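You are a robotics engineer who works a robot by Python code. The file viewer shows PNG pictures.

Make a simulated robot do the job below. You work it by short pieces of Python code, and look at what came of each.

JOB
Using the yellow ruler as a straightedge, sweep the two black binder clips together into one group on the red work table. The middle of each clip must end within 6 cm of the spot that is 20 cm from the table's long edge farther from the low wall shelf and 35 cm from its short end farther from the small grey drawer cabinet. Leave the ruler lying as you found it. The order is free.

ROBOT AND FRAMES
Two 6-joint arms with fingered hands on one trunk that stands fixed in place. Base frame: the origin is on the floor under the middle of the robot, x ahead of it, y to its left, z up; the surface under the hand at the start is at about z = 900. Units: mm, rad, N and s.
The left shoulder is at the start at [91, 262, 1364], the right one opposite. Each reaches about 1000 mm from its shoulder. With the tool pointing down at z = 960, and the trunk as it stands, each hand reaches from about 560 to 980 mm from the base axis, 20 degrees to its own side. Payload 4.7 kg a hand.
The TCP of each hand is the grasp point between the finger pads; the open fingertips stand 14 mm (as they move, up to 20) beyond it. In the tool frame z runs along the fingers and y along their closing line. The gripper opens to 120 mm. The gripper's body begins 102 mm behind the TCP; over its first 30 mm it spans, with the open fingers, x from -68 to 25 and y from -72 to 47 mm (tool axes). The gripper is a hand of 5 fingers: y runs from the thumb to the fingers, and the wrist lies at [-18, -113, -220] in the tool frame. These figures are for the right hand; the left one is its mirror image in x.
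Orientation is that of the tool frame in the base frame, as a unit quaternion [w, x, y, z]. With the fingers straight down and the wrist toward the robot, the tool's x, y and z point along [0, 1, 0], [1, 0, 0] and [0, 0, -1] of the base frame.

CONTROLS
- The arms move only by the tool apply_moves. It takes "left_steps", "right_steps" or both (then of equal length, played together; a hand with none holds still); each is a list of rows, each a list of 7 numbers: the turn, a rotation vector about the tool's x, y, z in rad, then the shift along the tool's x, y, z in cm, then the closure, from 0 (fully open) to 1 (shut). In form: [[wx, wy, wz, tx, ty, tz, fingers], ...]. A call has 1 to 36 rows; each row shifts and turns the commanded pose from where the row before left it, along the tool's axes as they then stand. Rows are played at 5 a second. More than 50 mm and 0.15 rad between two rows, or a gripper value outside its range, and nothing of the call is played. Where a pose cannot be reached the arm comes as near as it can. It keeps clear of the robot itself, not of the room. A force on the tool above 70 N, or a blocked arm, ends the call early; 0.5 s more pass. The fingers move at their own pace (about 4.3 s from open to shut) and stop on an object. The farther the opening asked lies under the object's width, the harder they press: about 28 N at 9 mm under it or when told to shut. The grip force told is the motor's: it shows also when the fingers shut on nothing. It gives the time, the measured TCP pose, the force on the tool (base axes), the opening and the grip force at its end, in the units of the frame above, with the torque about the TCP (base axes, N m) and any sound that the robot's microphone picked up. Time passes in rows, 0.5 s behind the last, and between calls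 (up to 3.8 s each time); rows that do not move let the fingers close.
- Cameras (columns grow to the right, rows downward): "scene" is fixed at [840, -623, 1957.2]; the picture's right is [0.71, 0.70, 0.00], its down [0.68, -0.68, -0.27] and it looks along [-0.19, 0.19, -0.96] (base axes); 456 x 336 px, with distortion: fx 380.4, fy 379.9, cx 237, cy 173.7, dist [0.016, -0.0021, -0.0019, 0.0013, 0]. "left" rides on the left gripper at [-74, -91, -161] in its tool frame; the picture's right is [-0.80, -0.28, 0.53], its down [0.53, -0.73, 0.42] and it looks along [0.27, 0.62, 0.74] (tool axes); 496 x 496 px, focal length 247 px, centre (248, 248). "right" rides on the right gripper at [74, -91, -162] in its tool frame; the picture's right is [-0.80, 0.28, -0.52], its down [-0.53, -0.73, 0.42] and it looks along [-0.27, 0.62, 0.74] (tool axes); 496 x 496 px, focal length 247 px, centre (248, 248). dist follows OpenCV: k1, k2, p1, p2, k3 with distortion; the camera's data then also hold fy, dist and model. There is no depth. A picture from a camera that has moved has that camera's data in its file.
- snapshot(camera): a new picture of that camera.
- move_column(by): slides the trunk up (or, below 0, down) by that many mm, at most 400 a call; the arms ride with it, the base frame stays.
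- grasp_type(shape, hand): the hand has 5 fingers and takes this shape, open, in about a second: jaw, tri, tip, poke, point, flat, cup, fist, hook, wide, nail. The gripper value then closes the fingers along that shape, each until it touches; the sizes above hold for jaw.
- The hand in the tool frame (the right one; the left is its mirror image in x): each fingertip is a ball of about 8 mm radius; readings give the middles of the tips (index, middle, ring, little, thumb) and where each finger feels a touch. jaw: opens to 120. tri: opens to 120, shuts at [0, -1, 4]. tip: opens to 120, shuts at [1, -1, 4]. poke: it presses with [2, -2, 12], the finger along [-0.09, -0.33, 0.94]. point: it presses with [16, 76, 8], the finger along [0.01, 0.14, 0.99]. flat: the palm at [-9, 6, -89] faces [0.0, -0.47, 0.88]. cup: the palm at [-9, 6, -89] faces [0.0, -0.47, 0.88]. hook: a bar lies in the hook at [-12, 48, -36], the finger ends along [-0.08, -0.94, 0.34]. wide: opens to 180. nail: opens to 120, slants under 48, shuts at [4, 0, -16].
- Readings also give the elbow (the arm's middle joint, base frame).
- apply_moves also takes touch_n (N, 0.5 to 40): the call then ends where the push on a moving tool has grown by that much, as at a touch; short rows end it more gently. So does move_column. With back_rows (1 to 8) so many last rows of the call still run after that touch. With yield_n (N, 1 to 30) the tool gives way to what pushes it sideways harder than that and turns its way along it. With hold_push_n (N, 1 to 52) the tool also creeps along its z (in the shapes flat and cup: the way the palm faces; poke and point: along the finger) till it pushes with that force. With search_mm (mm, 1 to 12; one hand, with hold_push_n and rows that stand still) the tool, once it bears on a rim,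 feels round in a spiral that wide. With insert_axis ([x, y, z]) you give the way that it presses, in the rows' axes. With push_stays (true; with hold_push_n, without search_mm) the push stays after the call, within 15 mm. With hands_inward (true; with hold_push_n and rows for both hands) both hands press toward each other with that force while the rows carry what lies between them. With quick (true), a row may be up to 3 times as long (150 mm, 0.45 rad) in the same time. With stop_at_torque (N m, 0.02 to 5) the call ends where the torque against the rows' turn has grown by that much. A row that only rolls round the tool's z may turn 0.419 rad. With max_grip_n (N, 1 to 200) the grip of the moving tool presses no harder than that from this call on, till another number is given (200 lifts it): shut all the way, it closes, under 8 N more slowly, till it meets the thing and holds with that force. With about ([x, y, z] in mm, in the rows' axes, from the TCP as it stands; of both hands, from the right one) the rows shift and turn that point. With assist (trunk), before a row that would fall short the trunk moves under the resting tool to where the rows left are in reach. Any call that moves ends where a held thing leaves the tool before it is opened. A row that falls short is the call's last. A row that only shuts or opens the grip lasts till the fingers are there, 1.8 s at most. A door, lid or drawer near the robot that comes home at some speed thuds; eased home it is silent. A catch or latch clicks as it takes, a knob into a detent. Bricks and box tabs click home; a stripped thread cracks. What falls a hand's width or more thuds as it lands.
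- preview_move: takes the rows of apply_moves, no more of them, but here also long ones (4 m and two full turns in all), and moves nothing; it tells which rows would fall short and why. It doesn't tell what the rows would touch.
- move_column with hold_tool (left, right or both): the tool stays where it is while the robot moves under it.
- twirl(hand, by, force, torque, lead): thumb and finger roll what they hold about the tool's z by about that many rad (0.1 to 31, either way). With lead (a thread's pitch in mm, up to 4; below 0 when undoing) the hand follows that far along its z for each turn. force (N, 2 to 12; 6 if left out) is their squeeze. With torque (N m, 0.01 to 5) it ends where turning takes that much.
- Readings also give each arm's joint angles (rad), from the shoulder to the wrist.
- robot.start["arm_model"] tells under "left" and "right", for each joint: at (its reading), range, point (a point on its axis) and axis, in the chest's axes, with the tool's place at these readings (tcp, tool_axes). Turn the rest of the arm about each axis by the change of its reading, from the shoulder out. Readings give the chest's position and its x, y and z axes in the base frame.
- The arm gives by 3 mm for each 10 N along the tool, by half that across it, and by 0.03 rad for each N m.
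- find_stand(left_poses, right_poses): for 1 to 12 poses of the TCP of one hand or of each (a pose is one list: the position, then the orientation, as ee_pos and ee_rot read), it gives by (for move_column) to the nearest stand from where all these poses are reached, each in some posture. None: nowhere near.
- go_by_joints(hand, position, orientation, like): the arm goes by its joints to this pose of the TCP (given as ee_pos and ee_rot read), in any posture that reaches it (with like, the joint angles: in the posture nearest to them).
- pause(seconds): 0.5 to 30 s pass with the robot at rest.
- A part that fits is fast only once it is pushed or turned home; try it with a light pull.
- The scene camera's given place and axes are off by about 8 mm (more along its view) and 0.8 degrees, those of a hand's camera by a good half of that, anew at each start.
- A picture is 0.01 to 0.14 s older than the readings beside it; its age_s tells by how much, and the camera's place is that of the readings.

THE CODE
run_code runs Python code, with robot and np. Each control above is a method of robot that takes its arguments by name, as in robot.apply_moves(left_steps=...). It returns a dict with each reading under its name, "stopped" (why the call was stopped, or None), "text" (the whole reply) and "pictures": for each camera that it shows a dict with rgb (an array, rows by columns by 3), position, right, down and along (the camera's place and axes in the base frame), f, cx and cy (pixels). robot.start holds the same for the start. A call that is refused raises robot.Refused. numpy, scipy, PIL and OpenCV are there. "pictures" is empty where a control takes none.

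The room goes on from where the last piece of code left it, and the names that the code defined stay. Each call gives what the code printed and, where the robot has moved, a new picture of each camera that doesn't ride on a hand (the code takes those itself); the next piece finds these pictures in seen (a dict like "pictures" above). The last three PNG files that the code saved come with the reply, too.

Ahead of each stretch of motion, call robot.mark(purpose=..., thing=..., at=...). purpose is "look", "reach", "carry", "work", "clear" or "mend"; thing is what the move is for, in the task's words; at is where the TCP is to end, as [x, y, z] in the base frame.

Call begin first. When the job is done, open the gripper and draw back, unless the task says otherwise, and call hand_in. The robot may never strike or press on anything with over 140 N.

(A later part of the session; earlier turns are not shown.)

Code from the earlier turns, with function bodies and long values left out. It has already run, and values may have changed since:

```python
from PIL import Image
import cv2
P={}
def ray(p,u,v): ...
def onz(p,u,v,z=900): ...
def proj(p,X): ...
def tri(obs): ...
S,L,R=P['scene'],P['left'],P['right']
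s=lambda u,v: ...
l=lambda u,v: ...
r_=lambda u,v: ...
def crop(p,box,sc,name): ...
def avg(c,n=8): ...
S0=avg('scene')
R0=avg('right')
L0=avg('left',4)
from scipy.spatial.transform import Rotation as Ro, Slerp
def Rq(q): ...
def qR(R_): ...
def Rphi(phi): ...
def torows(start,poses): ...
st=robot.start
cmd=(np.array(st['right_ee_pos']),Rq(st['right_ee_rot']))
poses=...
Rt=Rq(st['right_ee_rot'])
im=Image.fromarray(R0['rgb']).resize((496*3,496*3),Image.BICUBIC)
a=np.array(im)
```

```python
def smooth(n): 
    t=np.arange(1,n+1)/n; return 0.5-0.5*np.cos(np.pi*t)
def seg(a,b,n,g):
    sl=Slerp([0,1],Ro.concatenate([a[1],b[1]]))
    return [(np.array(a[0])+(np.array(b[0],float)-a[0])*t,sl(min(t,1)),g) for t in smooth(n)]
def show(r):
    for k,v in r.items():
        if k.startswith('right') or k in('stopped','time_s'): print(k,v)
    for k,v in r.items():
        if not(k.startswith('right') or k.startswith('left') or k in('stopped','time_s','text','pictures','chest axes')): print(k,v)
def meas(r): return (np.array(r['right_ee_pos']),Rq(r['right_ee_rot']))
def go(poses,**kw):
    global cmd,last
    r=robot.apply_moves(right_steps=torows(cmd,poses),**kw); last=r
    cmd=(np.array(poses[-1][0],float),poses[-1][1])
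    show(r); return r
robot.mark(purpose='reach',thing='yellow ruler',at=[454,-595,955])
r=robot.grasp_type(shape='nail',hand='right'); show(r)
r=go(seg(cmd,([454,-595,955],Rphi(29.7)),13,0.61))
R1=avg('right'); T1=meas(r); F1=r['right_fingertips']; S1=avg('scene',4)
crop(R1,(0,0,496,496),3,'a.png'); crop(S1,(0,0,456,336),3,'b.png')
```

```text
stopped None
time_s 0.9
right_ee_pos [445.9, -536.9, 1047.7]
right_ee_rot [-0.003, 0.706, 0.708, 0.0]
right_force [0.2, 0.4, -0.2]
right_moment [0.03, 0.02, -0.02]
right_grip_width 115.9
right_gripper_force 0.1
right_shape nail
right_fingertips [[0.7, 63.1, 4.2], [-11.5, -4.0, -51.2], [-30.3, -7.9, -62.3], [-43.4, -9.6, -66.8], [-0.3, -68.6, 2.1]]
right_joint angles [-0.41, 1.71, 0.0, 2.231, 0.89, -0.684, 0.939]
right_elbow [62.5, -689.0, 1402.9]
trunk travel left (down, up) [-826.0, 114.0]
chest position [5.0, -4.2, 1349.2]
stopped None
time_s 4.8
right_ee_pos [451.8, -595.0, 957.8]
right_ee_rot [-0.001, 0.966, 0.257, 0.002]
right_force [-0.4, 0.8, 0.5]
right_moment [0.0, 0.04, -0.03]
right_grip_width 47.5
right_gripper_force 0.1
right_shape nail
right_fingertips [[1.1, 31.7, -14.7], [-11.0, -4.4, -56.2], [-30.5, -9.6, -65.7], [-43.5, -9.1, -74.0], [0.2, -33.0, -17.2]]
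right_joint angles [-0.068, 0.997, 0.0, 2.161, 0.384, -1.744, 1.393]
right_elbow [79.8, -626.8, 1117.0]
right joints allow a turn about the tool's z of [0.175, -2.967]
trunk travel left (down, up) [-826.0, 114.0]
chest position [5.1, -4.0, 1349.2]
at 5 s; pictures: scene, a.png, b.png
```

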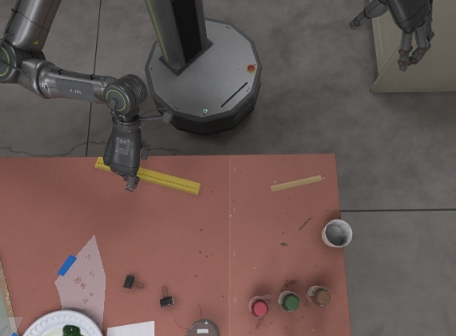

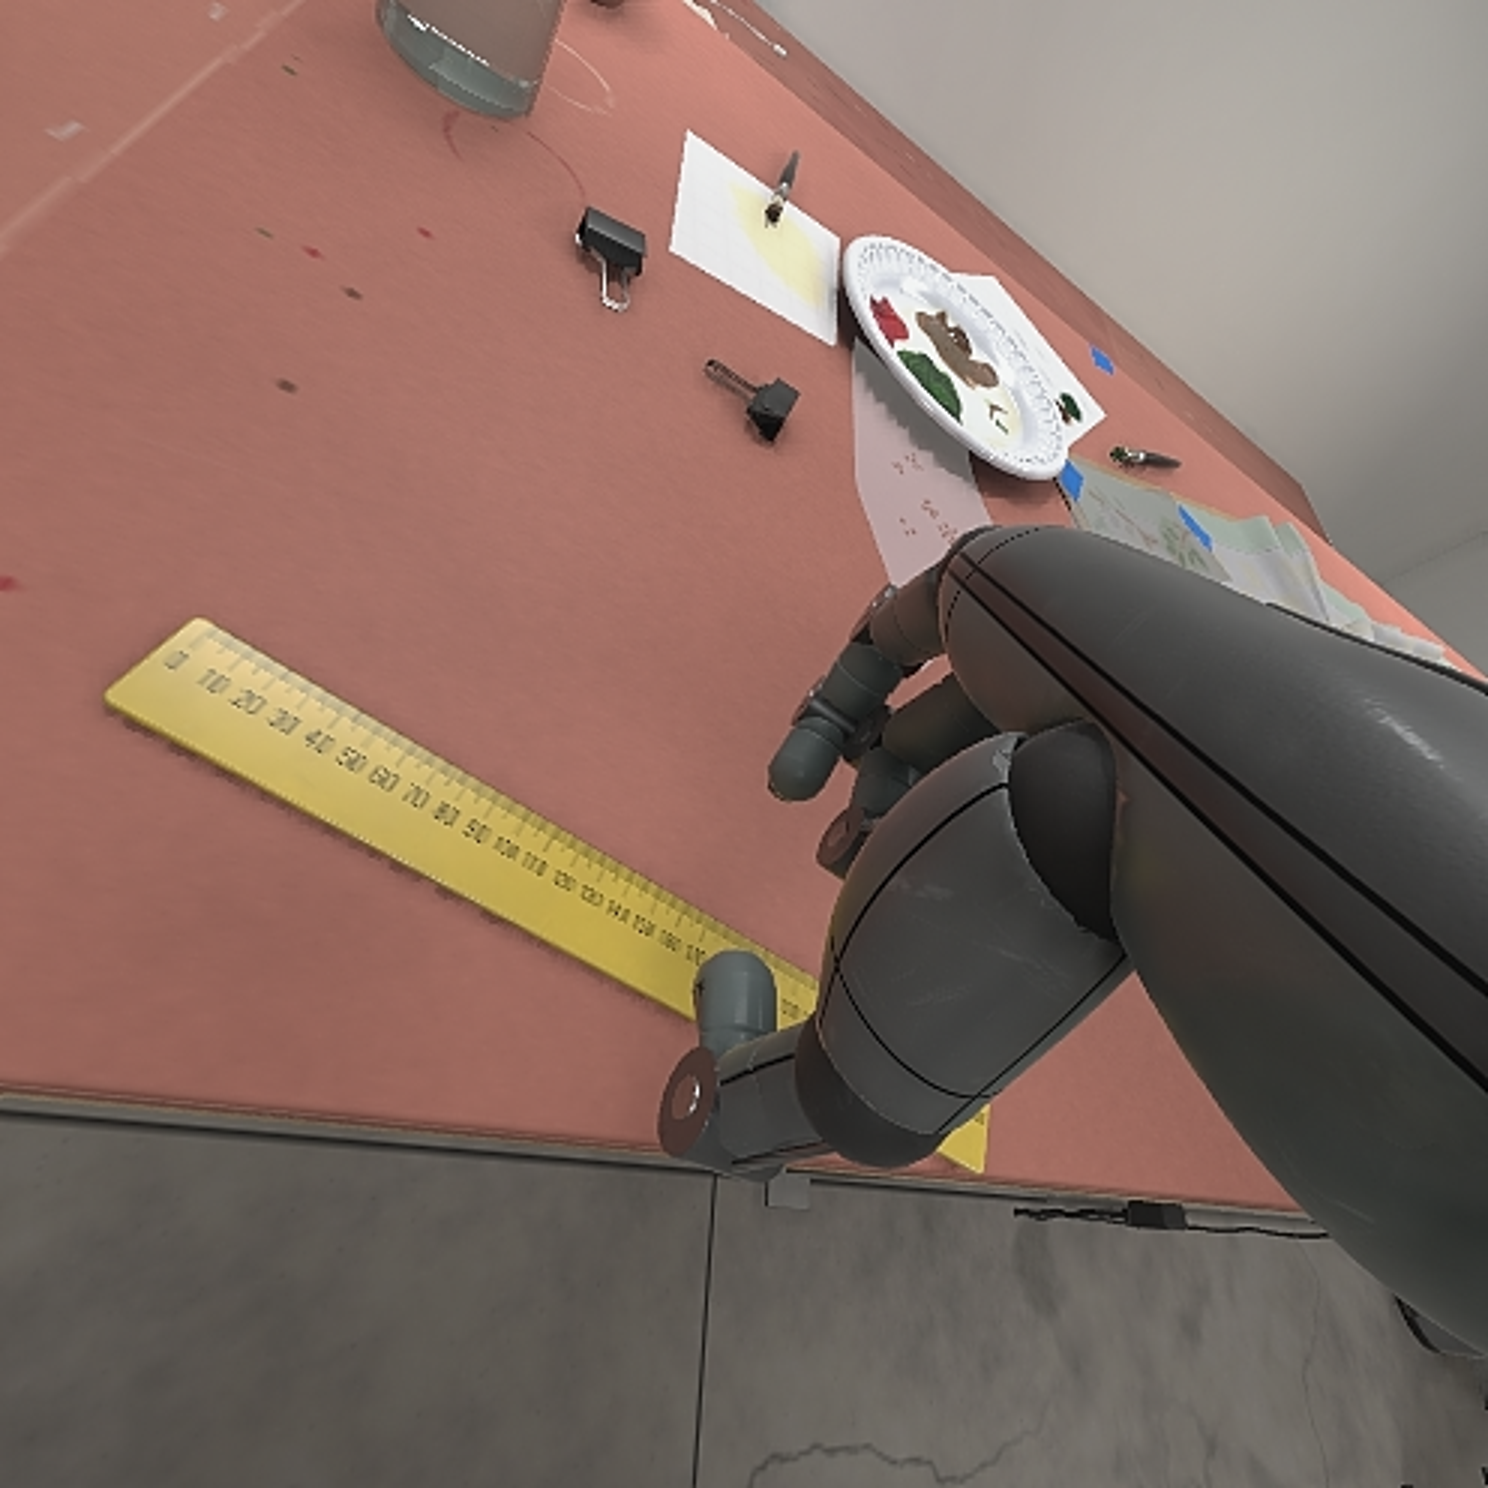

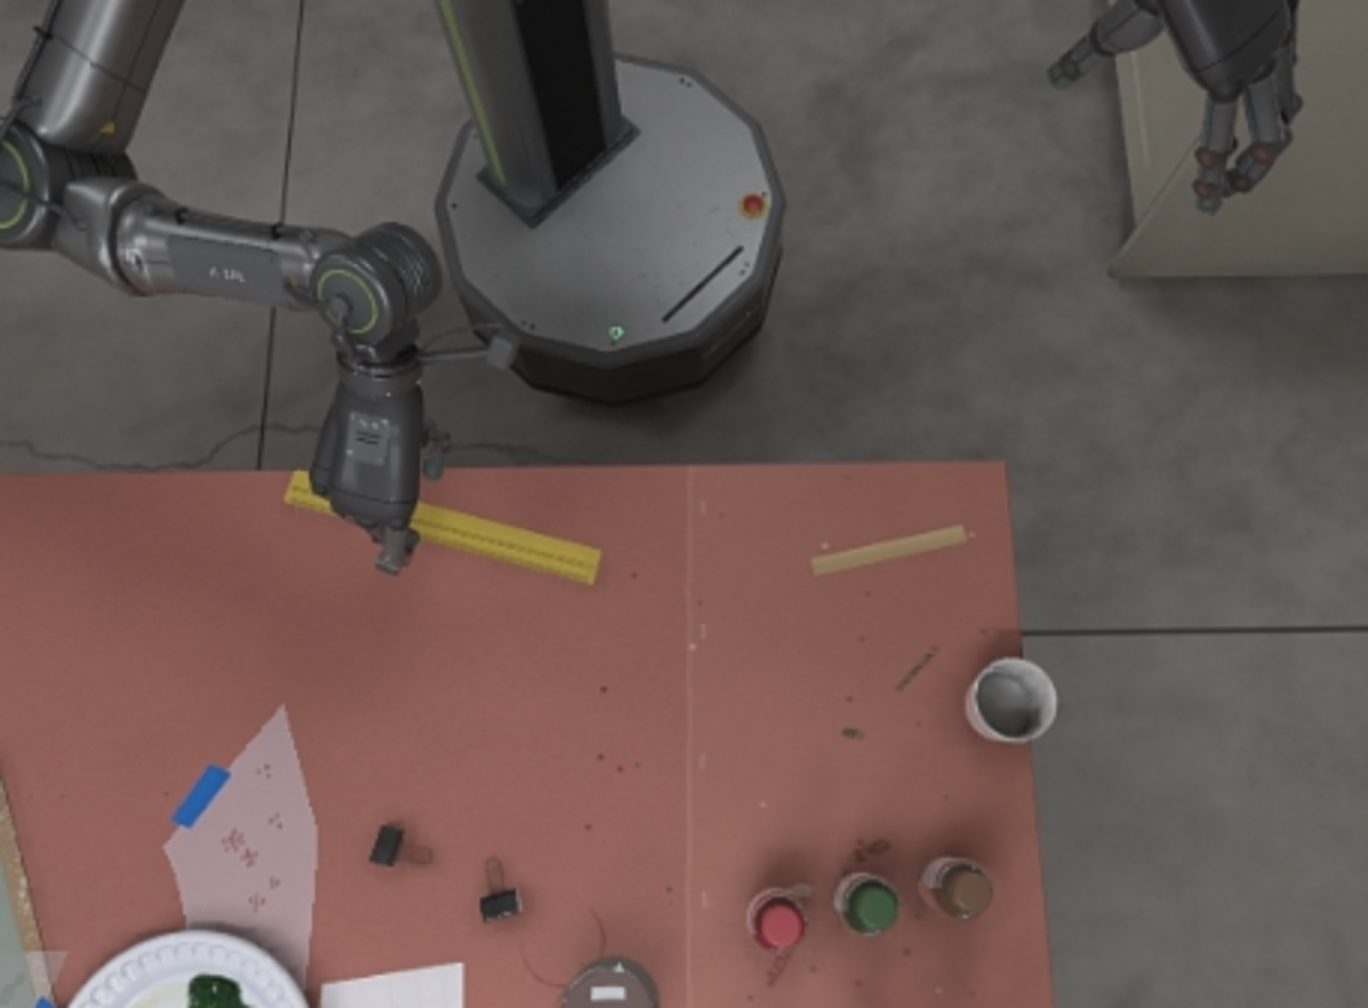

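```python
r=robot.snapshot(camera='right'); print(r['text'][:600]); print(R1['position'],r['pictures']['right']['position'])
def blob(p,u,v,rad):
    im=p['rgb'].astype(float)
    for _ in range(3):
        x0,y0=int(round(u)),int(round(v)); xs=np.arange(max(0,x0-rad),min(im.shape[1],x0+rad+1)); ys=np.arange(max(0,y0-rad),min(im.shape[0],y0+rad+1))
        w=im[np.ix_(ys,xs)]; bg=np.median(np.r_[w[0],w[-1],w[:,0],w[:,-1]],0); d=np.linalg.norm(w-bg,axis=2); d=np.clip(d-0.4*d.max(),0,None)
        u=(d.sum(0)*xs).sum()/d.sum(); v=(d.sum(1)*ys).sum()/d.sum()
    return u,v
un=lambda u,v,k:((u+.5)/k-.5,(v+.5)/k-.5)
IM={'S':(S0,3,2),'R0':(R0,2,3),'R1':(R1,3,5),'L':(L0,2,3)}
feats=[(1,dict(S=(634,575),R0=(421,435),R1=(8,584))),(1,dict(S=(604,689),R1=(287,385))),(1,dict(S=(600,757),R1=(352,293))),(1,dict(S=(620,769),R1=(312,252))),
(1,dict(S=(637,765),R1=(264,232))),(1,dict(S=(588,827),R1=(425,233))),(1,dict(S=(669,889),R1=(289,70))),(0,dict(S=(702,762),R1=(65,130),R0=(542,373))),
(0,dict(S=(705,900),R1=(217,12))),(0,dict(S=(463,963),R1=(670,249))),(0,dict(S=(322,984),R1=(835,346))),
(0,dict(S=(703,508),R0=(319,366))),(0,dict(S=(703,632),R0=(449,371))),(1,dict(S=(692,647),R0=(466,379))),(1,dict(S=(825,545),R0=(326,256))),(0,dict(S=(852,733),R0=(478,268))),
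(1,dict(S=(763,804),R0=(548,335))),(0,dict(S=(971,534),R0=(271,136),L=(801,526))),(0,dict(S=(1004,461),R0=(172,78),L=(742,590))),(0,dict(S=(284,704),R0=(681,772))),
(0,dict(S=(211,765),R0=(740,785))),(0,dict(S=(230,770),R0=(745,818))),
(1,dict(S=(867,594),L=(953,488))),(1,dict(S=(862,639),L=(970,446)))]
OBS=[]
for i,(b,f) in enumerate(feats):
    o={}
    for k,q in f.items():
        p,sc,rad=IM[k]; uv=un(*q,sc)
        if b: uv=blob(p,*uv,rad)
        o[k]=uv
    OBS.append(o); print(i,{k:onz(IM[k][0],*uv)[:2] for k,uv in o.items()})
crop(R1,(215,225,305,365),10,'a.png'); crop(R1,(20,190,110,260),12,'b.png'); crop(R0,(240,205,310,270),14,'c.png')
```

```text
taken
[ 470.3 -479.5 1119.8] [ 470.3 -479.5 1119.8]
0 {'S': array([ 616.3, -503.6]), 'R0': array([ 625.2, -493.3]), 'R1': array([ 624. , -500.8])}
1 {'S': array([ 674. , -598.6]), 'R1': array([ 681.9, -596.4])}
2 {'S': array([ 716.6, -643.2]), 'R1': array([ 725.4, -642. ])}
3 {'S': array([ 736.9, -638.2]), 'R1': array([ 745.7, -637.1])}
4 {'S': array([ 745.2, -624.8]), 'R1': array([ 754. , -623.4])}
5 {'S': array([ 753.3, -693.7]), 'R1': array([ 762.3, -693.3])}
6 {'S': array([ 842.4, -680.1]), 'R1': array([ 854.3, -681.3])}
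7 {'S': array([ 785.7, -581.4]), 'R1': array([ 794.4, -579.2]), 'R0': array([ 794.4, -571.7])}
8 {'S': array([ 871.7, -664. ]), 'R1': array([ 881.9, -665.3])}
9 {'S': array([ 759.4, -848.8]), 'R1': array([ 768.4, -851.5])}
10 {'S': array([ 685.8, -945.7]), 'R1': array([ 694.3, -949. ])}
11 {'S': array([ 616.3, -410.2]), 'R0': array([ 626.1, -400.3])}
12 {'S': array([ 701.9, -496. ]), 'R0': array([ 709.3, -486.6])}
13 {'S': array([ 704.5, -513. ]), 'R0': array([ 714. , -502.9])}
14 {'S': array([ 725.2, -354.8]), 'R0': array([ 738. , -343.9])}
15 {'S': array([ 864.5, -466.2]), 'R0': array([ 877.8, -456.4])}
16 {'S': array([ 850.9, -569.4]), 'R0': array([ 861.6, -560.3])}
17 {'S': array([ 816.8, -247.9]), 'R0': array([ 831.3, -235.2]), 'L': array([ 825.9, -236.9])}
18 {'S': array([ 790.7, -169.9]), 'R0': array([ 807.8, -156.7]), 'L': array([ 797.6, -158. ])}
19 {'S': array([ 475.8, -815.4]), 'R0': array([ 480.9, -804.5])}
20 {'S': array([ 471.7, -897. ]), 'R0': array([ 495.8, -875.1])}
21 {'S': array([ 487.4, -887.7]), 'R0': array([ 472.6, -880.4])}
22 {'S': array([ 785.9, -360.8]), 'L': array([ 792.9, -349.9])}
23 {'S': array([ 811.6, -396.1]), 'L': array([ 818.3, -385.3])}
at 5 s; pictures: a.png, b.png, c.png
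```

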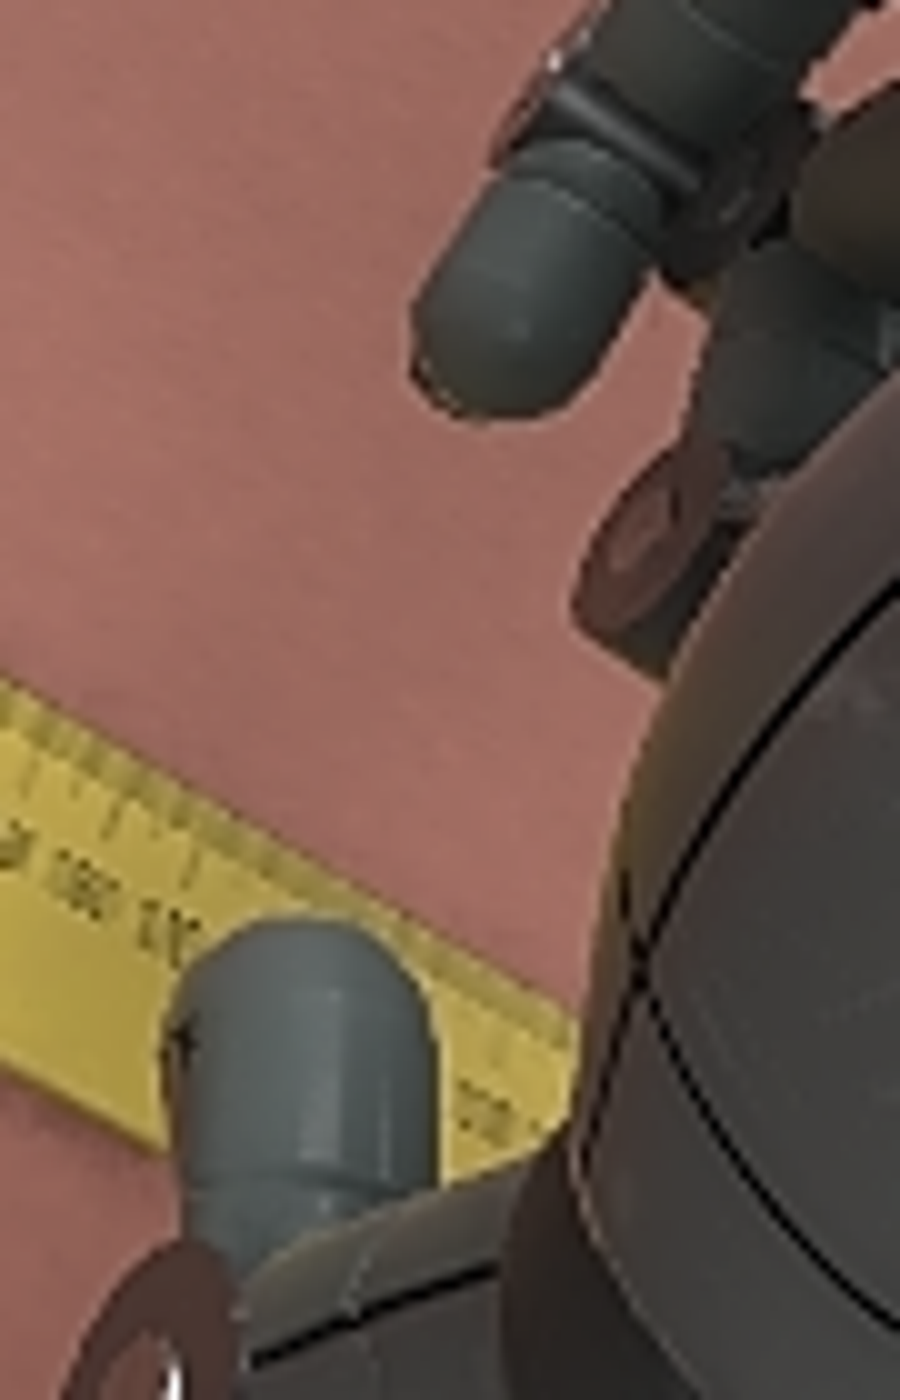

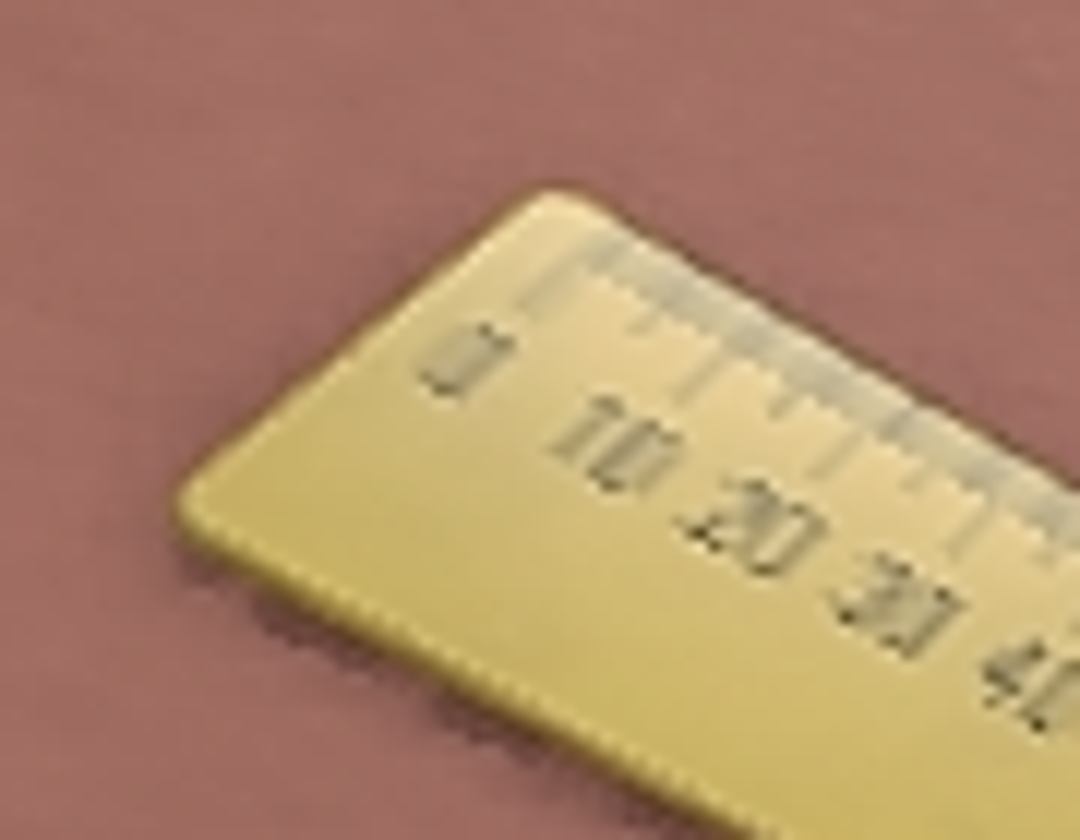

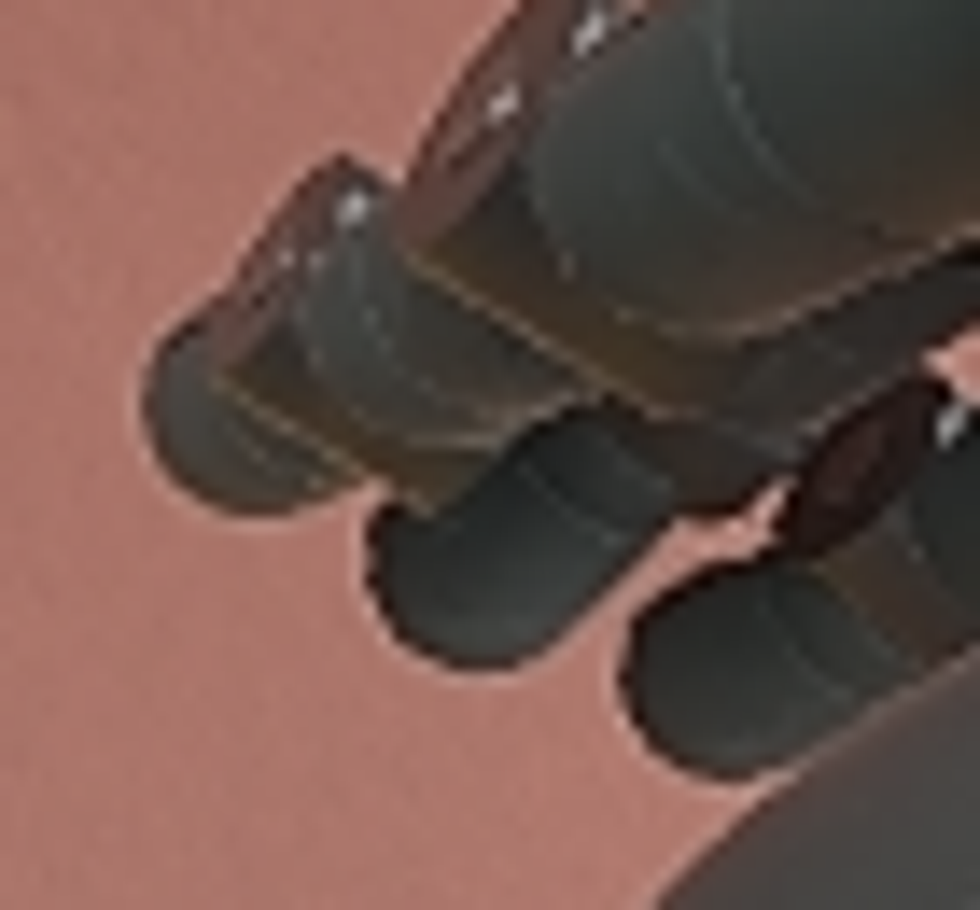

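```python
from scipy.optimize import least_squares
OB=[o for i,o in enumerate(OBS) if i not in (20,21)]
T0=(np.array(st['right_ee_pos']),Rq(st['right_ee_rot']))
cu=lambda u,v,k,x0,y0:((u+.5)/k-.5+x0,(v+.5)/k-.5+y0)
FT=[('R1',T1[0]+T1[1].apply(F1[0]),cu(510,320,10,215,225)),('R1',T1[0]+T1[1].apply(F1[4]),cu(302,1048,10,215,225)),
('R0',T0[0]+T0[1].apply(st['right_fingertips'][0]),cu(255,405,14,240,205)),('R0',T0[0]+T0[1].apply(st['right_fingertips'][1]),cu(478,560,14,240,205)),('R0',T0[0]+T0[1].apply(st['right_fingertips'][2]),cu(730,668,14,240,205))]
def corr(p,e):
    A=np.c_[p['right'],p['down'],p['along']]; B=A@Ro.from_rotvec(e[3:]*1e-3).as_matrix()
    q=dict(p); q['position']=p['position']+A@e[:3]; q['right'],q['down'],q['along']=B.T; return q
def cams(x): return {k:corr(v[0],x[{'S':slice(0,6),'R':slice(6,12),'L':slice(12,18)}[k[0]]]) for k,v in IM.items()}
zprior=(900,5)
def res(x):
    C=cams(x); z=x[18]; out=[*(x[0:3]/[8,8,14]),*(x[3:6]/14),*(x[6:9]/4),*(x[9:12]/8),*(x[12:15]/4),*(x[15:18]/8),(z-zprior[0])/zprior[1]]
    for i,o in enumerate(OB):
        X=[*x[19+2*i:21+2*i],z]
        for k,uv in o.items(): out+=list((proj(C[k],X)-uv)/(0.3 if k=='S' else 0.6))
    for k,X,uv in FT: out+=list((proj(C[k],X)-uv)/0.9)
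    return np.array(out)
x0=np.r_[np.zeros(18),900,np.concatenate([onz(S0,*o['S'])[:2] for o in OB])]
sol=least_squares(res,x0,loss='soft_l1'); X_=sol.x
sd=np.sqrt(np.diag(np.linalg.inv(sol.jac.T@sol.jac)))
print(X_[:19]);print(sd[:19]);print(res(X_)[19:])
C=cams(X_); ZT=X_[18]
def ymask(p):
    a=p['rgb'].astype(float); return (a[...,1]-a[...,2])/(a[...,0]+1)
def ortho(p,c,phi,w,h,z,sc=4):
    a=np.radians(phi); ex=np.array([np.cos(a),np.sin(a)]); ey=np.array([np.sin(a),-np.cos(a)])
    U,V=np.meshgrid((np.arange(w*sc)+.5)/sc-w/2,(np.arange(h*sc)+.5)/sc-h/2)
    Pn=np.stack([c[0]+U*ex[0]+V*ey[0],c[1]+U*ex[1]+V*ey[1],U*0+z],-1).reshape(-1,3)
    uv=proj(p,Pn).reshape(2,h*sc,w*sc).astype(np.float32)
    return cv2.remap(p['rgb'],uv[0],uv[1],cv2.INTER_CUBIC)
ims=[]
for k in ('S','R0','R1'):
    o=ortho(C[k],(454,-595),29.7,350,80,ZT+3)
    cv2.line(o,(0,160),(1400,160),(0,0,255),1);cv2.line(o,(700,0),(700,320),(0,0,255),1); ims.append(o)
Image.fromarray(np.vstack(ims)).save('a.png')
```

```text
[  5.4  -3.8  -9.   -1.5   2.3   5.    0.9   2.4  -4.2  -7.3   1.4  -4.6
   1.   -0.6  -0.9   1.7   4.5   0.4 900. ]
[6.7 7.2 7.1 7.  5.9 4.9 0.8 0.9 1.2 3.4 3.1 3.7 3.5 3.2 3.3 6.6 6.6 5.5
 2.6]
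[ 0.1  0.4  0.6  0.5 -0.3  0.3  0.1  0.1  0.   0.1  0.2  0.2 -0.   0.3
  0.   0.1 -0.   0.1  0.1 -0.   0.1 -0.   0.1  0.   0.   0.  -0.   0.2
 -0.2  0.4 -0.  -0.9  0.2 -0.6  0.7  0.1 -1.6 -0.1 -0.3 -0.8 -0.2  0.
 -0.3  0.   0.2  0.2  0.   0.7 -0.1  0.2 -0.2  0.  -0.3 -0.4  0.7 -0.9
  0.3 -0.3  0.4  0.3  0.2  0.1 -0.2  0.5  0.3 -0.2  0.4  0.4  0.2 -0.2
  0.6  0.2  0.3  0.1  0.6 -0.1  0.2  1.1 -0.3  0.4 -1.1  0.2 -0.2 -0.7
 -0.4  0.  -0.4 -0.3  0.1 -0.   0.1  0.   0.  -0.2  0.  -0.2 -1.3 -0.
  0.  -1.2  0.8  0.5 -0.3 -0.2  0.5 -0.3]
at 5 s; pictures: a.png
```

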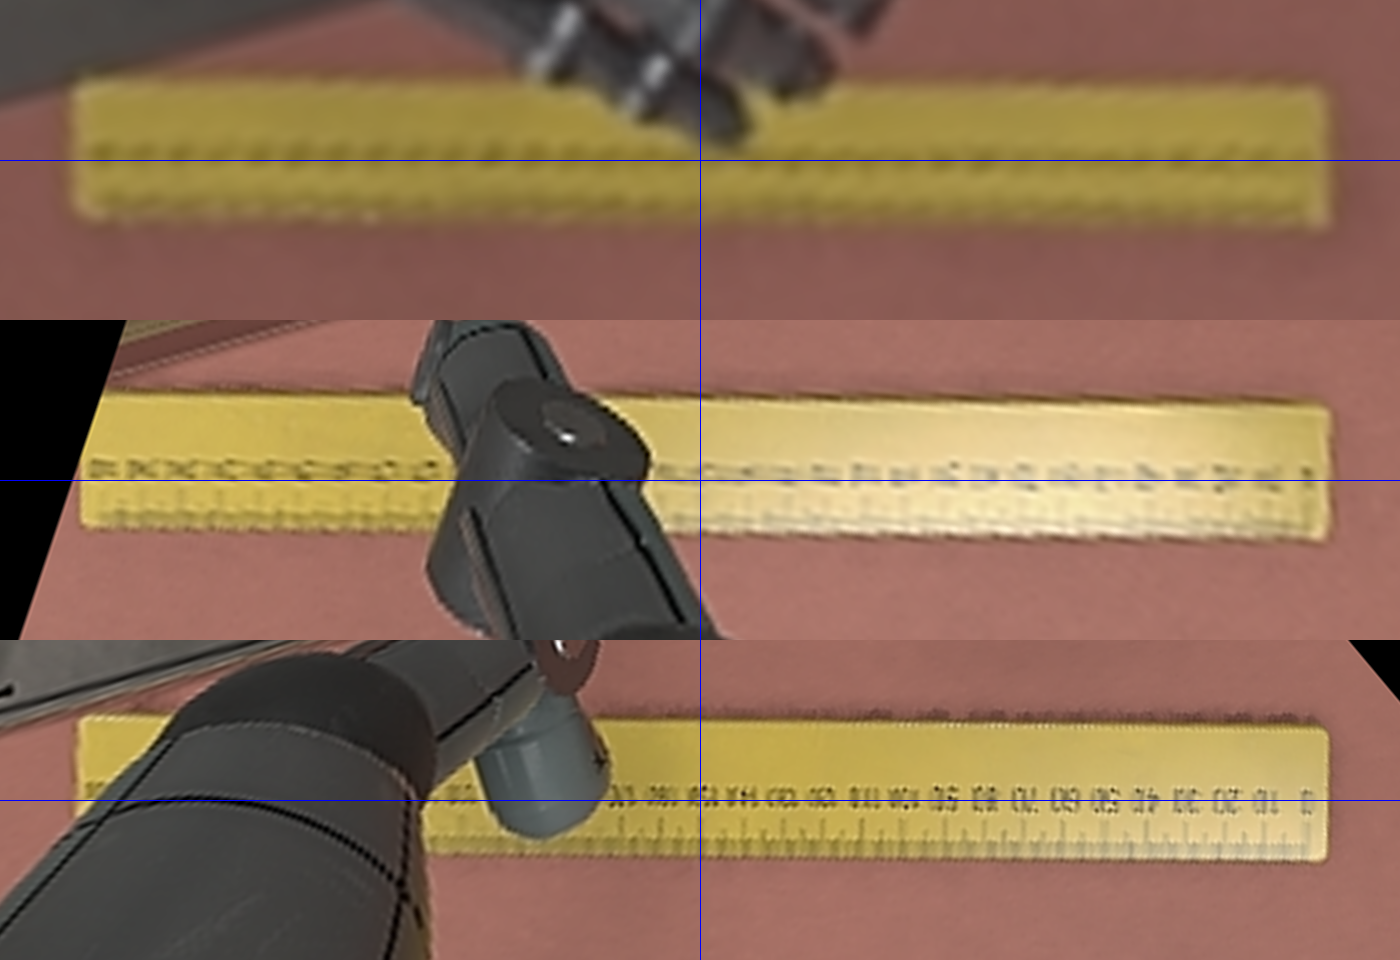

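```python
print(robot.preview_move(right_steps=[[0,0,0,0,0,0,.61]])['text'])
print([T1[0]+T1[1].apply(f) for f in F1]); print([cmd[0]+cmd[1].apply(f) for f in F1])
a=S0['rgb'].astype(float); red=a[...,0]-a[...,1]
def cross(v,i0):
    lo,hi=np.median(v[:3]),np.median(v[-3:]); return i0+len(v)-0.5-np.clip((v-lo)/(hi-lo),-.1,1.1).sum()
E1=[];E2=[]
for u in list(range(3,90,4))+list(range(180,330,4)):
    v0=int(round(158-u*4.6/334)); E1.append(onz(C['S'],u,cross(red[v0-5:v0+6,u],v0-5),ZT)[:2])
for v in list(range(160,205,4))+list(range(255,333,4)):
    u0=int(round(334.5+(v-153.5)*16.6/180)); E2.append(onz(C['S'],cross(red[v,u0-5:u0+6],u0-5),v,ZT)[:2])
def fit(E):
    E=np.array(E);m=E.mean(0);d=np.linalg.svd(E-m)[2];return m,d[0],np.std((E-m)@d[1])
m1,d1,e1=fit(E1);m2,d2,e2=fit(E2)
if d1[0]>0:d1=-d1
if d2[0]<0:d2=-d2
t=np.linalg.solve(np.c_[d1,-d2],m2-m1);CO=m1+t[0]*d1
print(CO,np.degrees(np.arctan2(d1[1],d1[0])),np.degrees(np.arctan2(d2[1],d2[0])),e1,e2)
SPOT=CO+350*d1+200*d2; print('spot',SPOT)
uvt=lambda X:np.linalg.solve(np.c_[d1,d2],np.array(X)[:2]-CO)
for q in [(700,20),(900,190),(1330,545),(1480,680),(1290,1205)]: print(q,uvt(onz(C['R1'],*un(*q,3))))
print('L far',uvt(onz(C['L'],*un(888,36,2))),'shelf foot',uvt(onz(C['L'],*un(825,192,2),0)),'room corner',uvt(onz(C['L'],*un(643,168,2),0)))
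MC=(640,-740)
def mp(X,sc=2): return (int((X[0]-MC[0]+300)*sc),int((-(X[1]-MC[1])+280)*sc))
def mapimg(p,z=None):
    o=ortho(p,MC,0,600,560,ZT+5 if z is None else z,2)
    for x in range(350,950,50): cv2.line(o,mp((x,-460)),mp((x,-1020)),(90,90,200),1); cv2.putText(o,str(x),mp((x,-470)),0,.4,(255,255,255))
    for y in range(-1000,-450,50): cv2.line(o,mp((340,y)),mp((940,y)),(90,90,200),1); cv2.putText(o,str(y),mp((342,y)),0,.4,(255,255,255))
    cv2.circle(o,mp(SPOT),120,(0,255,0),1);cv2.circle(o,mp(SPOT),3,(0,255,0),-1)
    return o
Image.fromarray(mapimg(C['S'])).save('a.png');Image.fromarray(mapimg(C['R1'])).save('b.png'); crop(R1,(180,55,290,160),10,'c.png')
```

```text
every row is in reach
right fingertips at the last pose, as now bent (base frame): [[468.0, -622.0, 973.0], [440.0, -597.0, 1014.0], [421.0, -602.0, 1023.0], [409.0, -609.0, 1031.0], [436.0, -566.0, 975.0]]
[array([ 468.5, -622. ,  972.5]), array([ 439.9, -596.8, 1014. ]), array([ 420.3, -602. , 1023.4]), array([ 409.3, -608.9, 1031.6]), array([ 435.5, -566.3,  975. ])]
[array([ 470.7, -622. ,  969.7]), array([ 442.3, -596.6, 1011.2]), array([ 422.8, -601.8, 1020.7]), array([ 411.7, -608.6, 1029. ]), array([ 437.8, -566.2,  972.2])]
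[ 797.6 -159.6] -134.6541353788167 -44.660277419368015 0.2712695392297145 0.2556066579652275
spot [ 693.9 -549.1]
(700, 20) [498.4 815.1]
(900, 190) [715.8 809.4]
(1330, 545) [1523.3  824.4]
(1480, 680) [1986.6  788.6]
(1290, 1205) [910.3  -0.8]
L far [ 10.7 821.1] shelf foot [-228.  1683.1] room corner [-1019.9  2104.2]
at 5 s; pictures: scene, a.png, b.png, c.png
```

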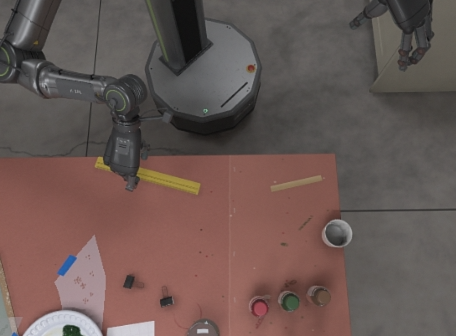

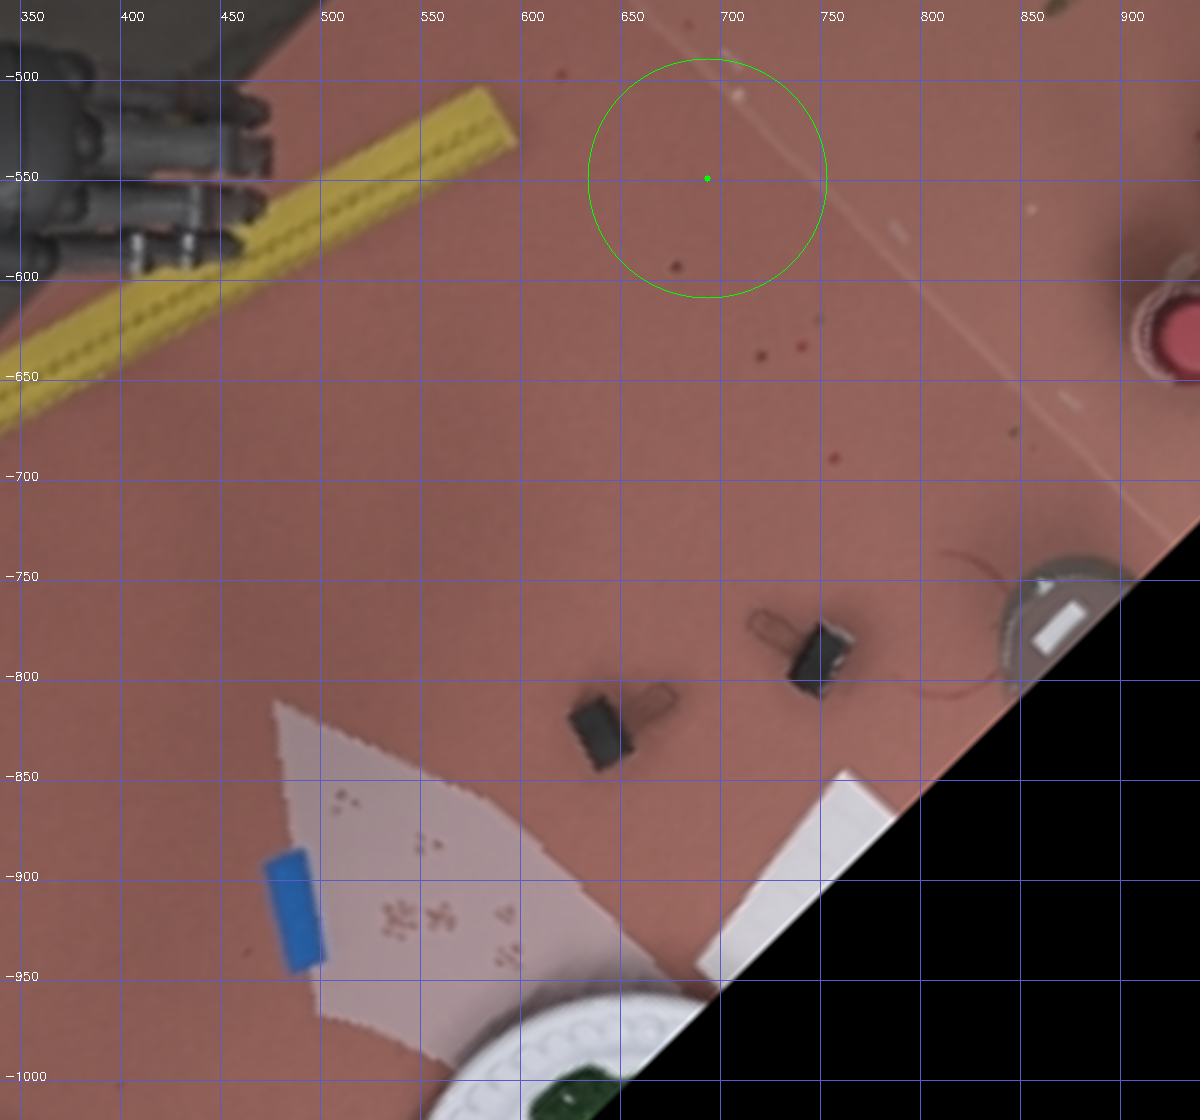

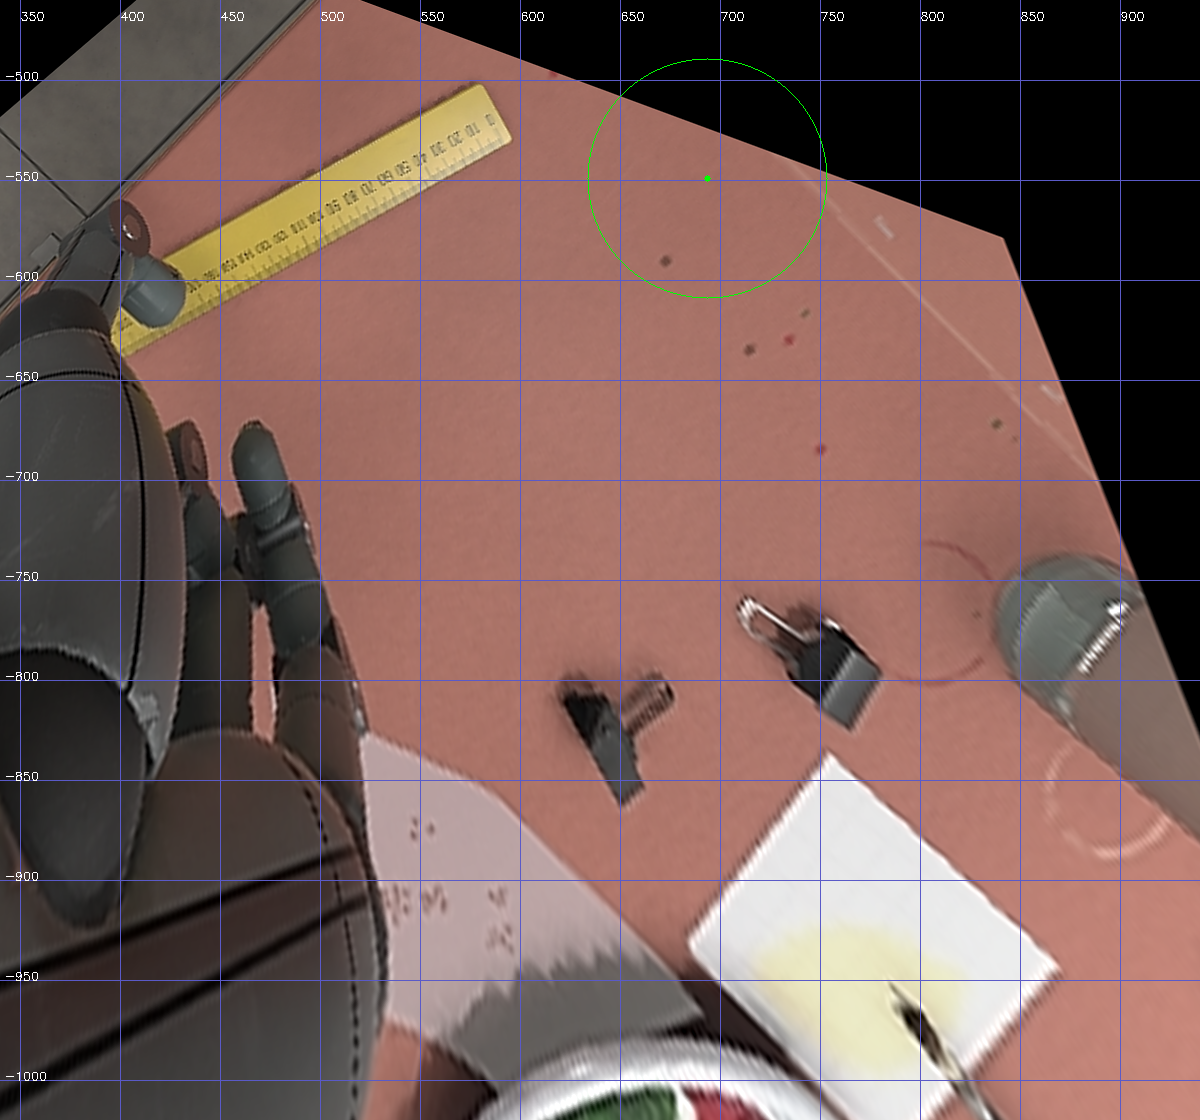

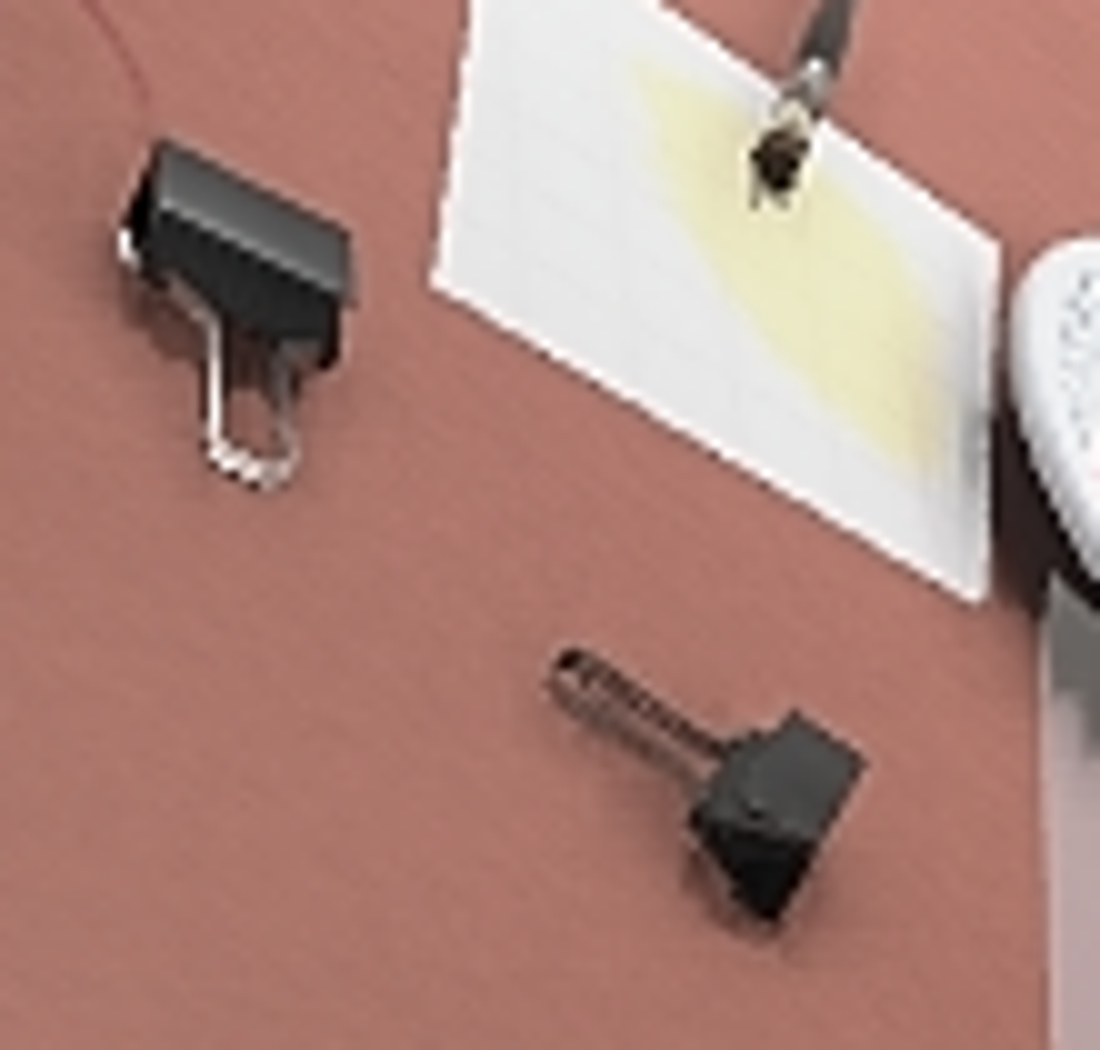

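```python
M=st['arm_model']['right']; CP=np.array(st['chest position']); CA=np.array(st['chest axes']).T
def fk(q):
    Rm=np.eye(3);t=np.zeros(3)
    for i in range(7):
        ax=np.array(M['axis'][i]);p=np.array(M['point'][i]); Ri=Ro.from_rotvec(ax*(q[i]-M['at'][i])).as_matrix()
        t=t+Rm@(p-Ri@p);Rm=Rm@Ri
    return CP+CA@(Rm@np.array(M['tcp'])+t),Ro.from_matrix(CA@Rm@np.array(M['tool_axes']).T)
def ik(p,Q,q0):
    f=lambda q:np.r_[fk(q)[0]-p,(fk(q)[1]*Q.inv()).as_rotvec()*300,q[2]]
    s_=least_squares(f,q0); return s_.x,s_.cost
q=np.array(last['right_joint angles']); print(fk(q)[0])
for p,ph in [([453,-593,894],29),([453,-593,935],29),([480,-700,935],5),([520,-790,930],-25),([565,-830,915],-38),([565,-830,895],-38),([645,-730,895],-38),([650,-710,895],0),([620,-615,895],20),([600,-640,925],22)]:
    q,c=ik(np.array(p,float),Rphi(ph),q); print(p,ph,np.round(q,2).tolist(),round(c,2))
GR=np.array([453.1,-592.9]); PH0=29.1
cmd=meas(last)
robot.mark(purpose='reach',thing='yellow ruler',at=[*GR,894])
r=go(seg(cmd,([*GR,904],Rphi(PH0)),6,0.61))
R2=avg('right',4);T2=meas(r);F2=r['right_fingertips']
cR=lambda p:corr(p,X_[6:12]); cS=lambda p:corr(p,X_[0:6])
o=ortho(cR(R2),T2[0][:2],PH0,350,120,ZT+3); cv2.line(o,(0,240),(1400,240),(0,0,255),1);cv2.line(o,(700,0),(700,480),(0,0,255),1)
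Image.fromarray(o).save('a.png'); crop(R2,(0,0,496,496),2,'b.png')
```

```text
[ 448.3 -592.1  961.7]
[453, -593, 894] 29 [-0.09, 0.83, 0.0, 2.04, 0.22, -1.65, 1.29] 0.0
[453, -593, 935] 29 [-0.06, 0.92, -0.0, 2.11, 0.31, -1.72, 1.34] 0.0
[480, -700, 935] 5 [0.07, 0.98, -0.0, 1.76, 0.35, -1.77, 1.54] 0.0
[520, -790, 930] -25 [0.38, 0.92, 0.0, 1.21, 0.23, -1.83, 1.7] 0.0
[565, -830, 915] -38 [0.71, 0.85, -0.0, 0.56, 0.05, -1.62, 1.73] 0.0
[565, -830, 895] -38 [0.74, 0.83, -0.0, 0.46, 0.03, -1.54, 1.74] 0.0
[645, -730, 895] -38 [0.91, 0.68, -0.0, 0.33, -0.1, -1.57, 1.85] 0.0
[650, -710, 895] 0 [0.55, 0.71, -0.0, 1.06, 0.01, -1.57, 1.36] 0.0
[620, -615, 895] 20 [0.35, 0.66, -0.0, 1.52, 0.05, -1.64, 1.18] 0.0
[600, -640, 925] 22 [0.31, 0.76, -0.0, 1.59, 0.16, -1.66, 1.17] 0.0
stopped None
time_s 6.4
right_ee_pos [452.9, -592.8, 903.1]
right_ee_rot [-0.001, 0.969, 0.248, -0.004]
right_force [-0.2, -1.0, 0.4]
right_moment [0.02, 0.03, 0.0]
right_grip_width 47.5
right_gripper_force 0.1
right_shape nail
right_fingertips [[1.1, 31.7, -14.7], [-11.0, -4.4, -56.2], [-30.5, -9.6, -65.7], [-43.5, -9.1, -74.0], [0.2, -33.0, -17.2]]
right_joint angles [-0.082, 0.852, 0.0, 2.072, 0.241, -1.689, 1.304]
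right_elbow [70.3, -589.1, 1068.6]
right joints allow a turn about the tool's z of [0.349, -2.967]
trunk travel left (down, up) [-826.0, 114.0]
chest position [5.3, -3.8, 1349.2]
at 6 s; pictures: scene, a.png, b.png
```

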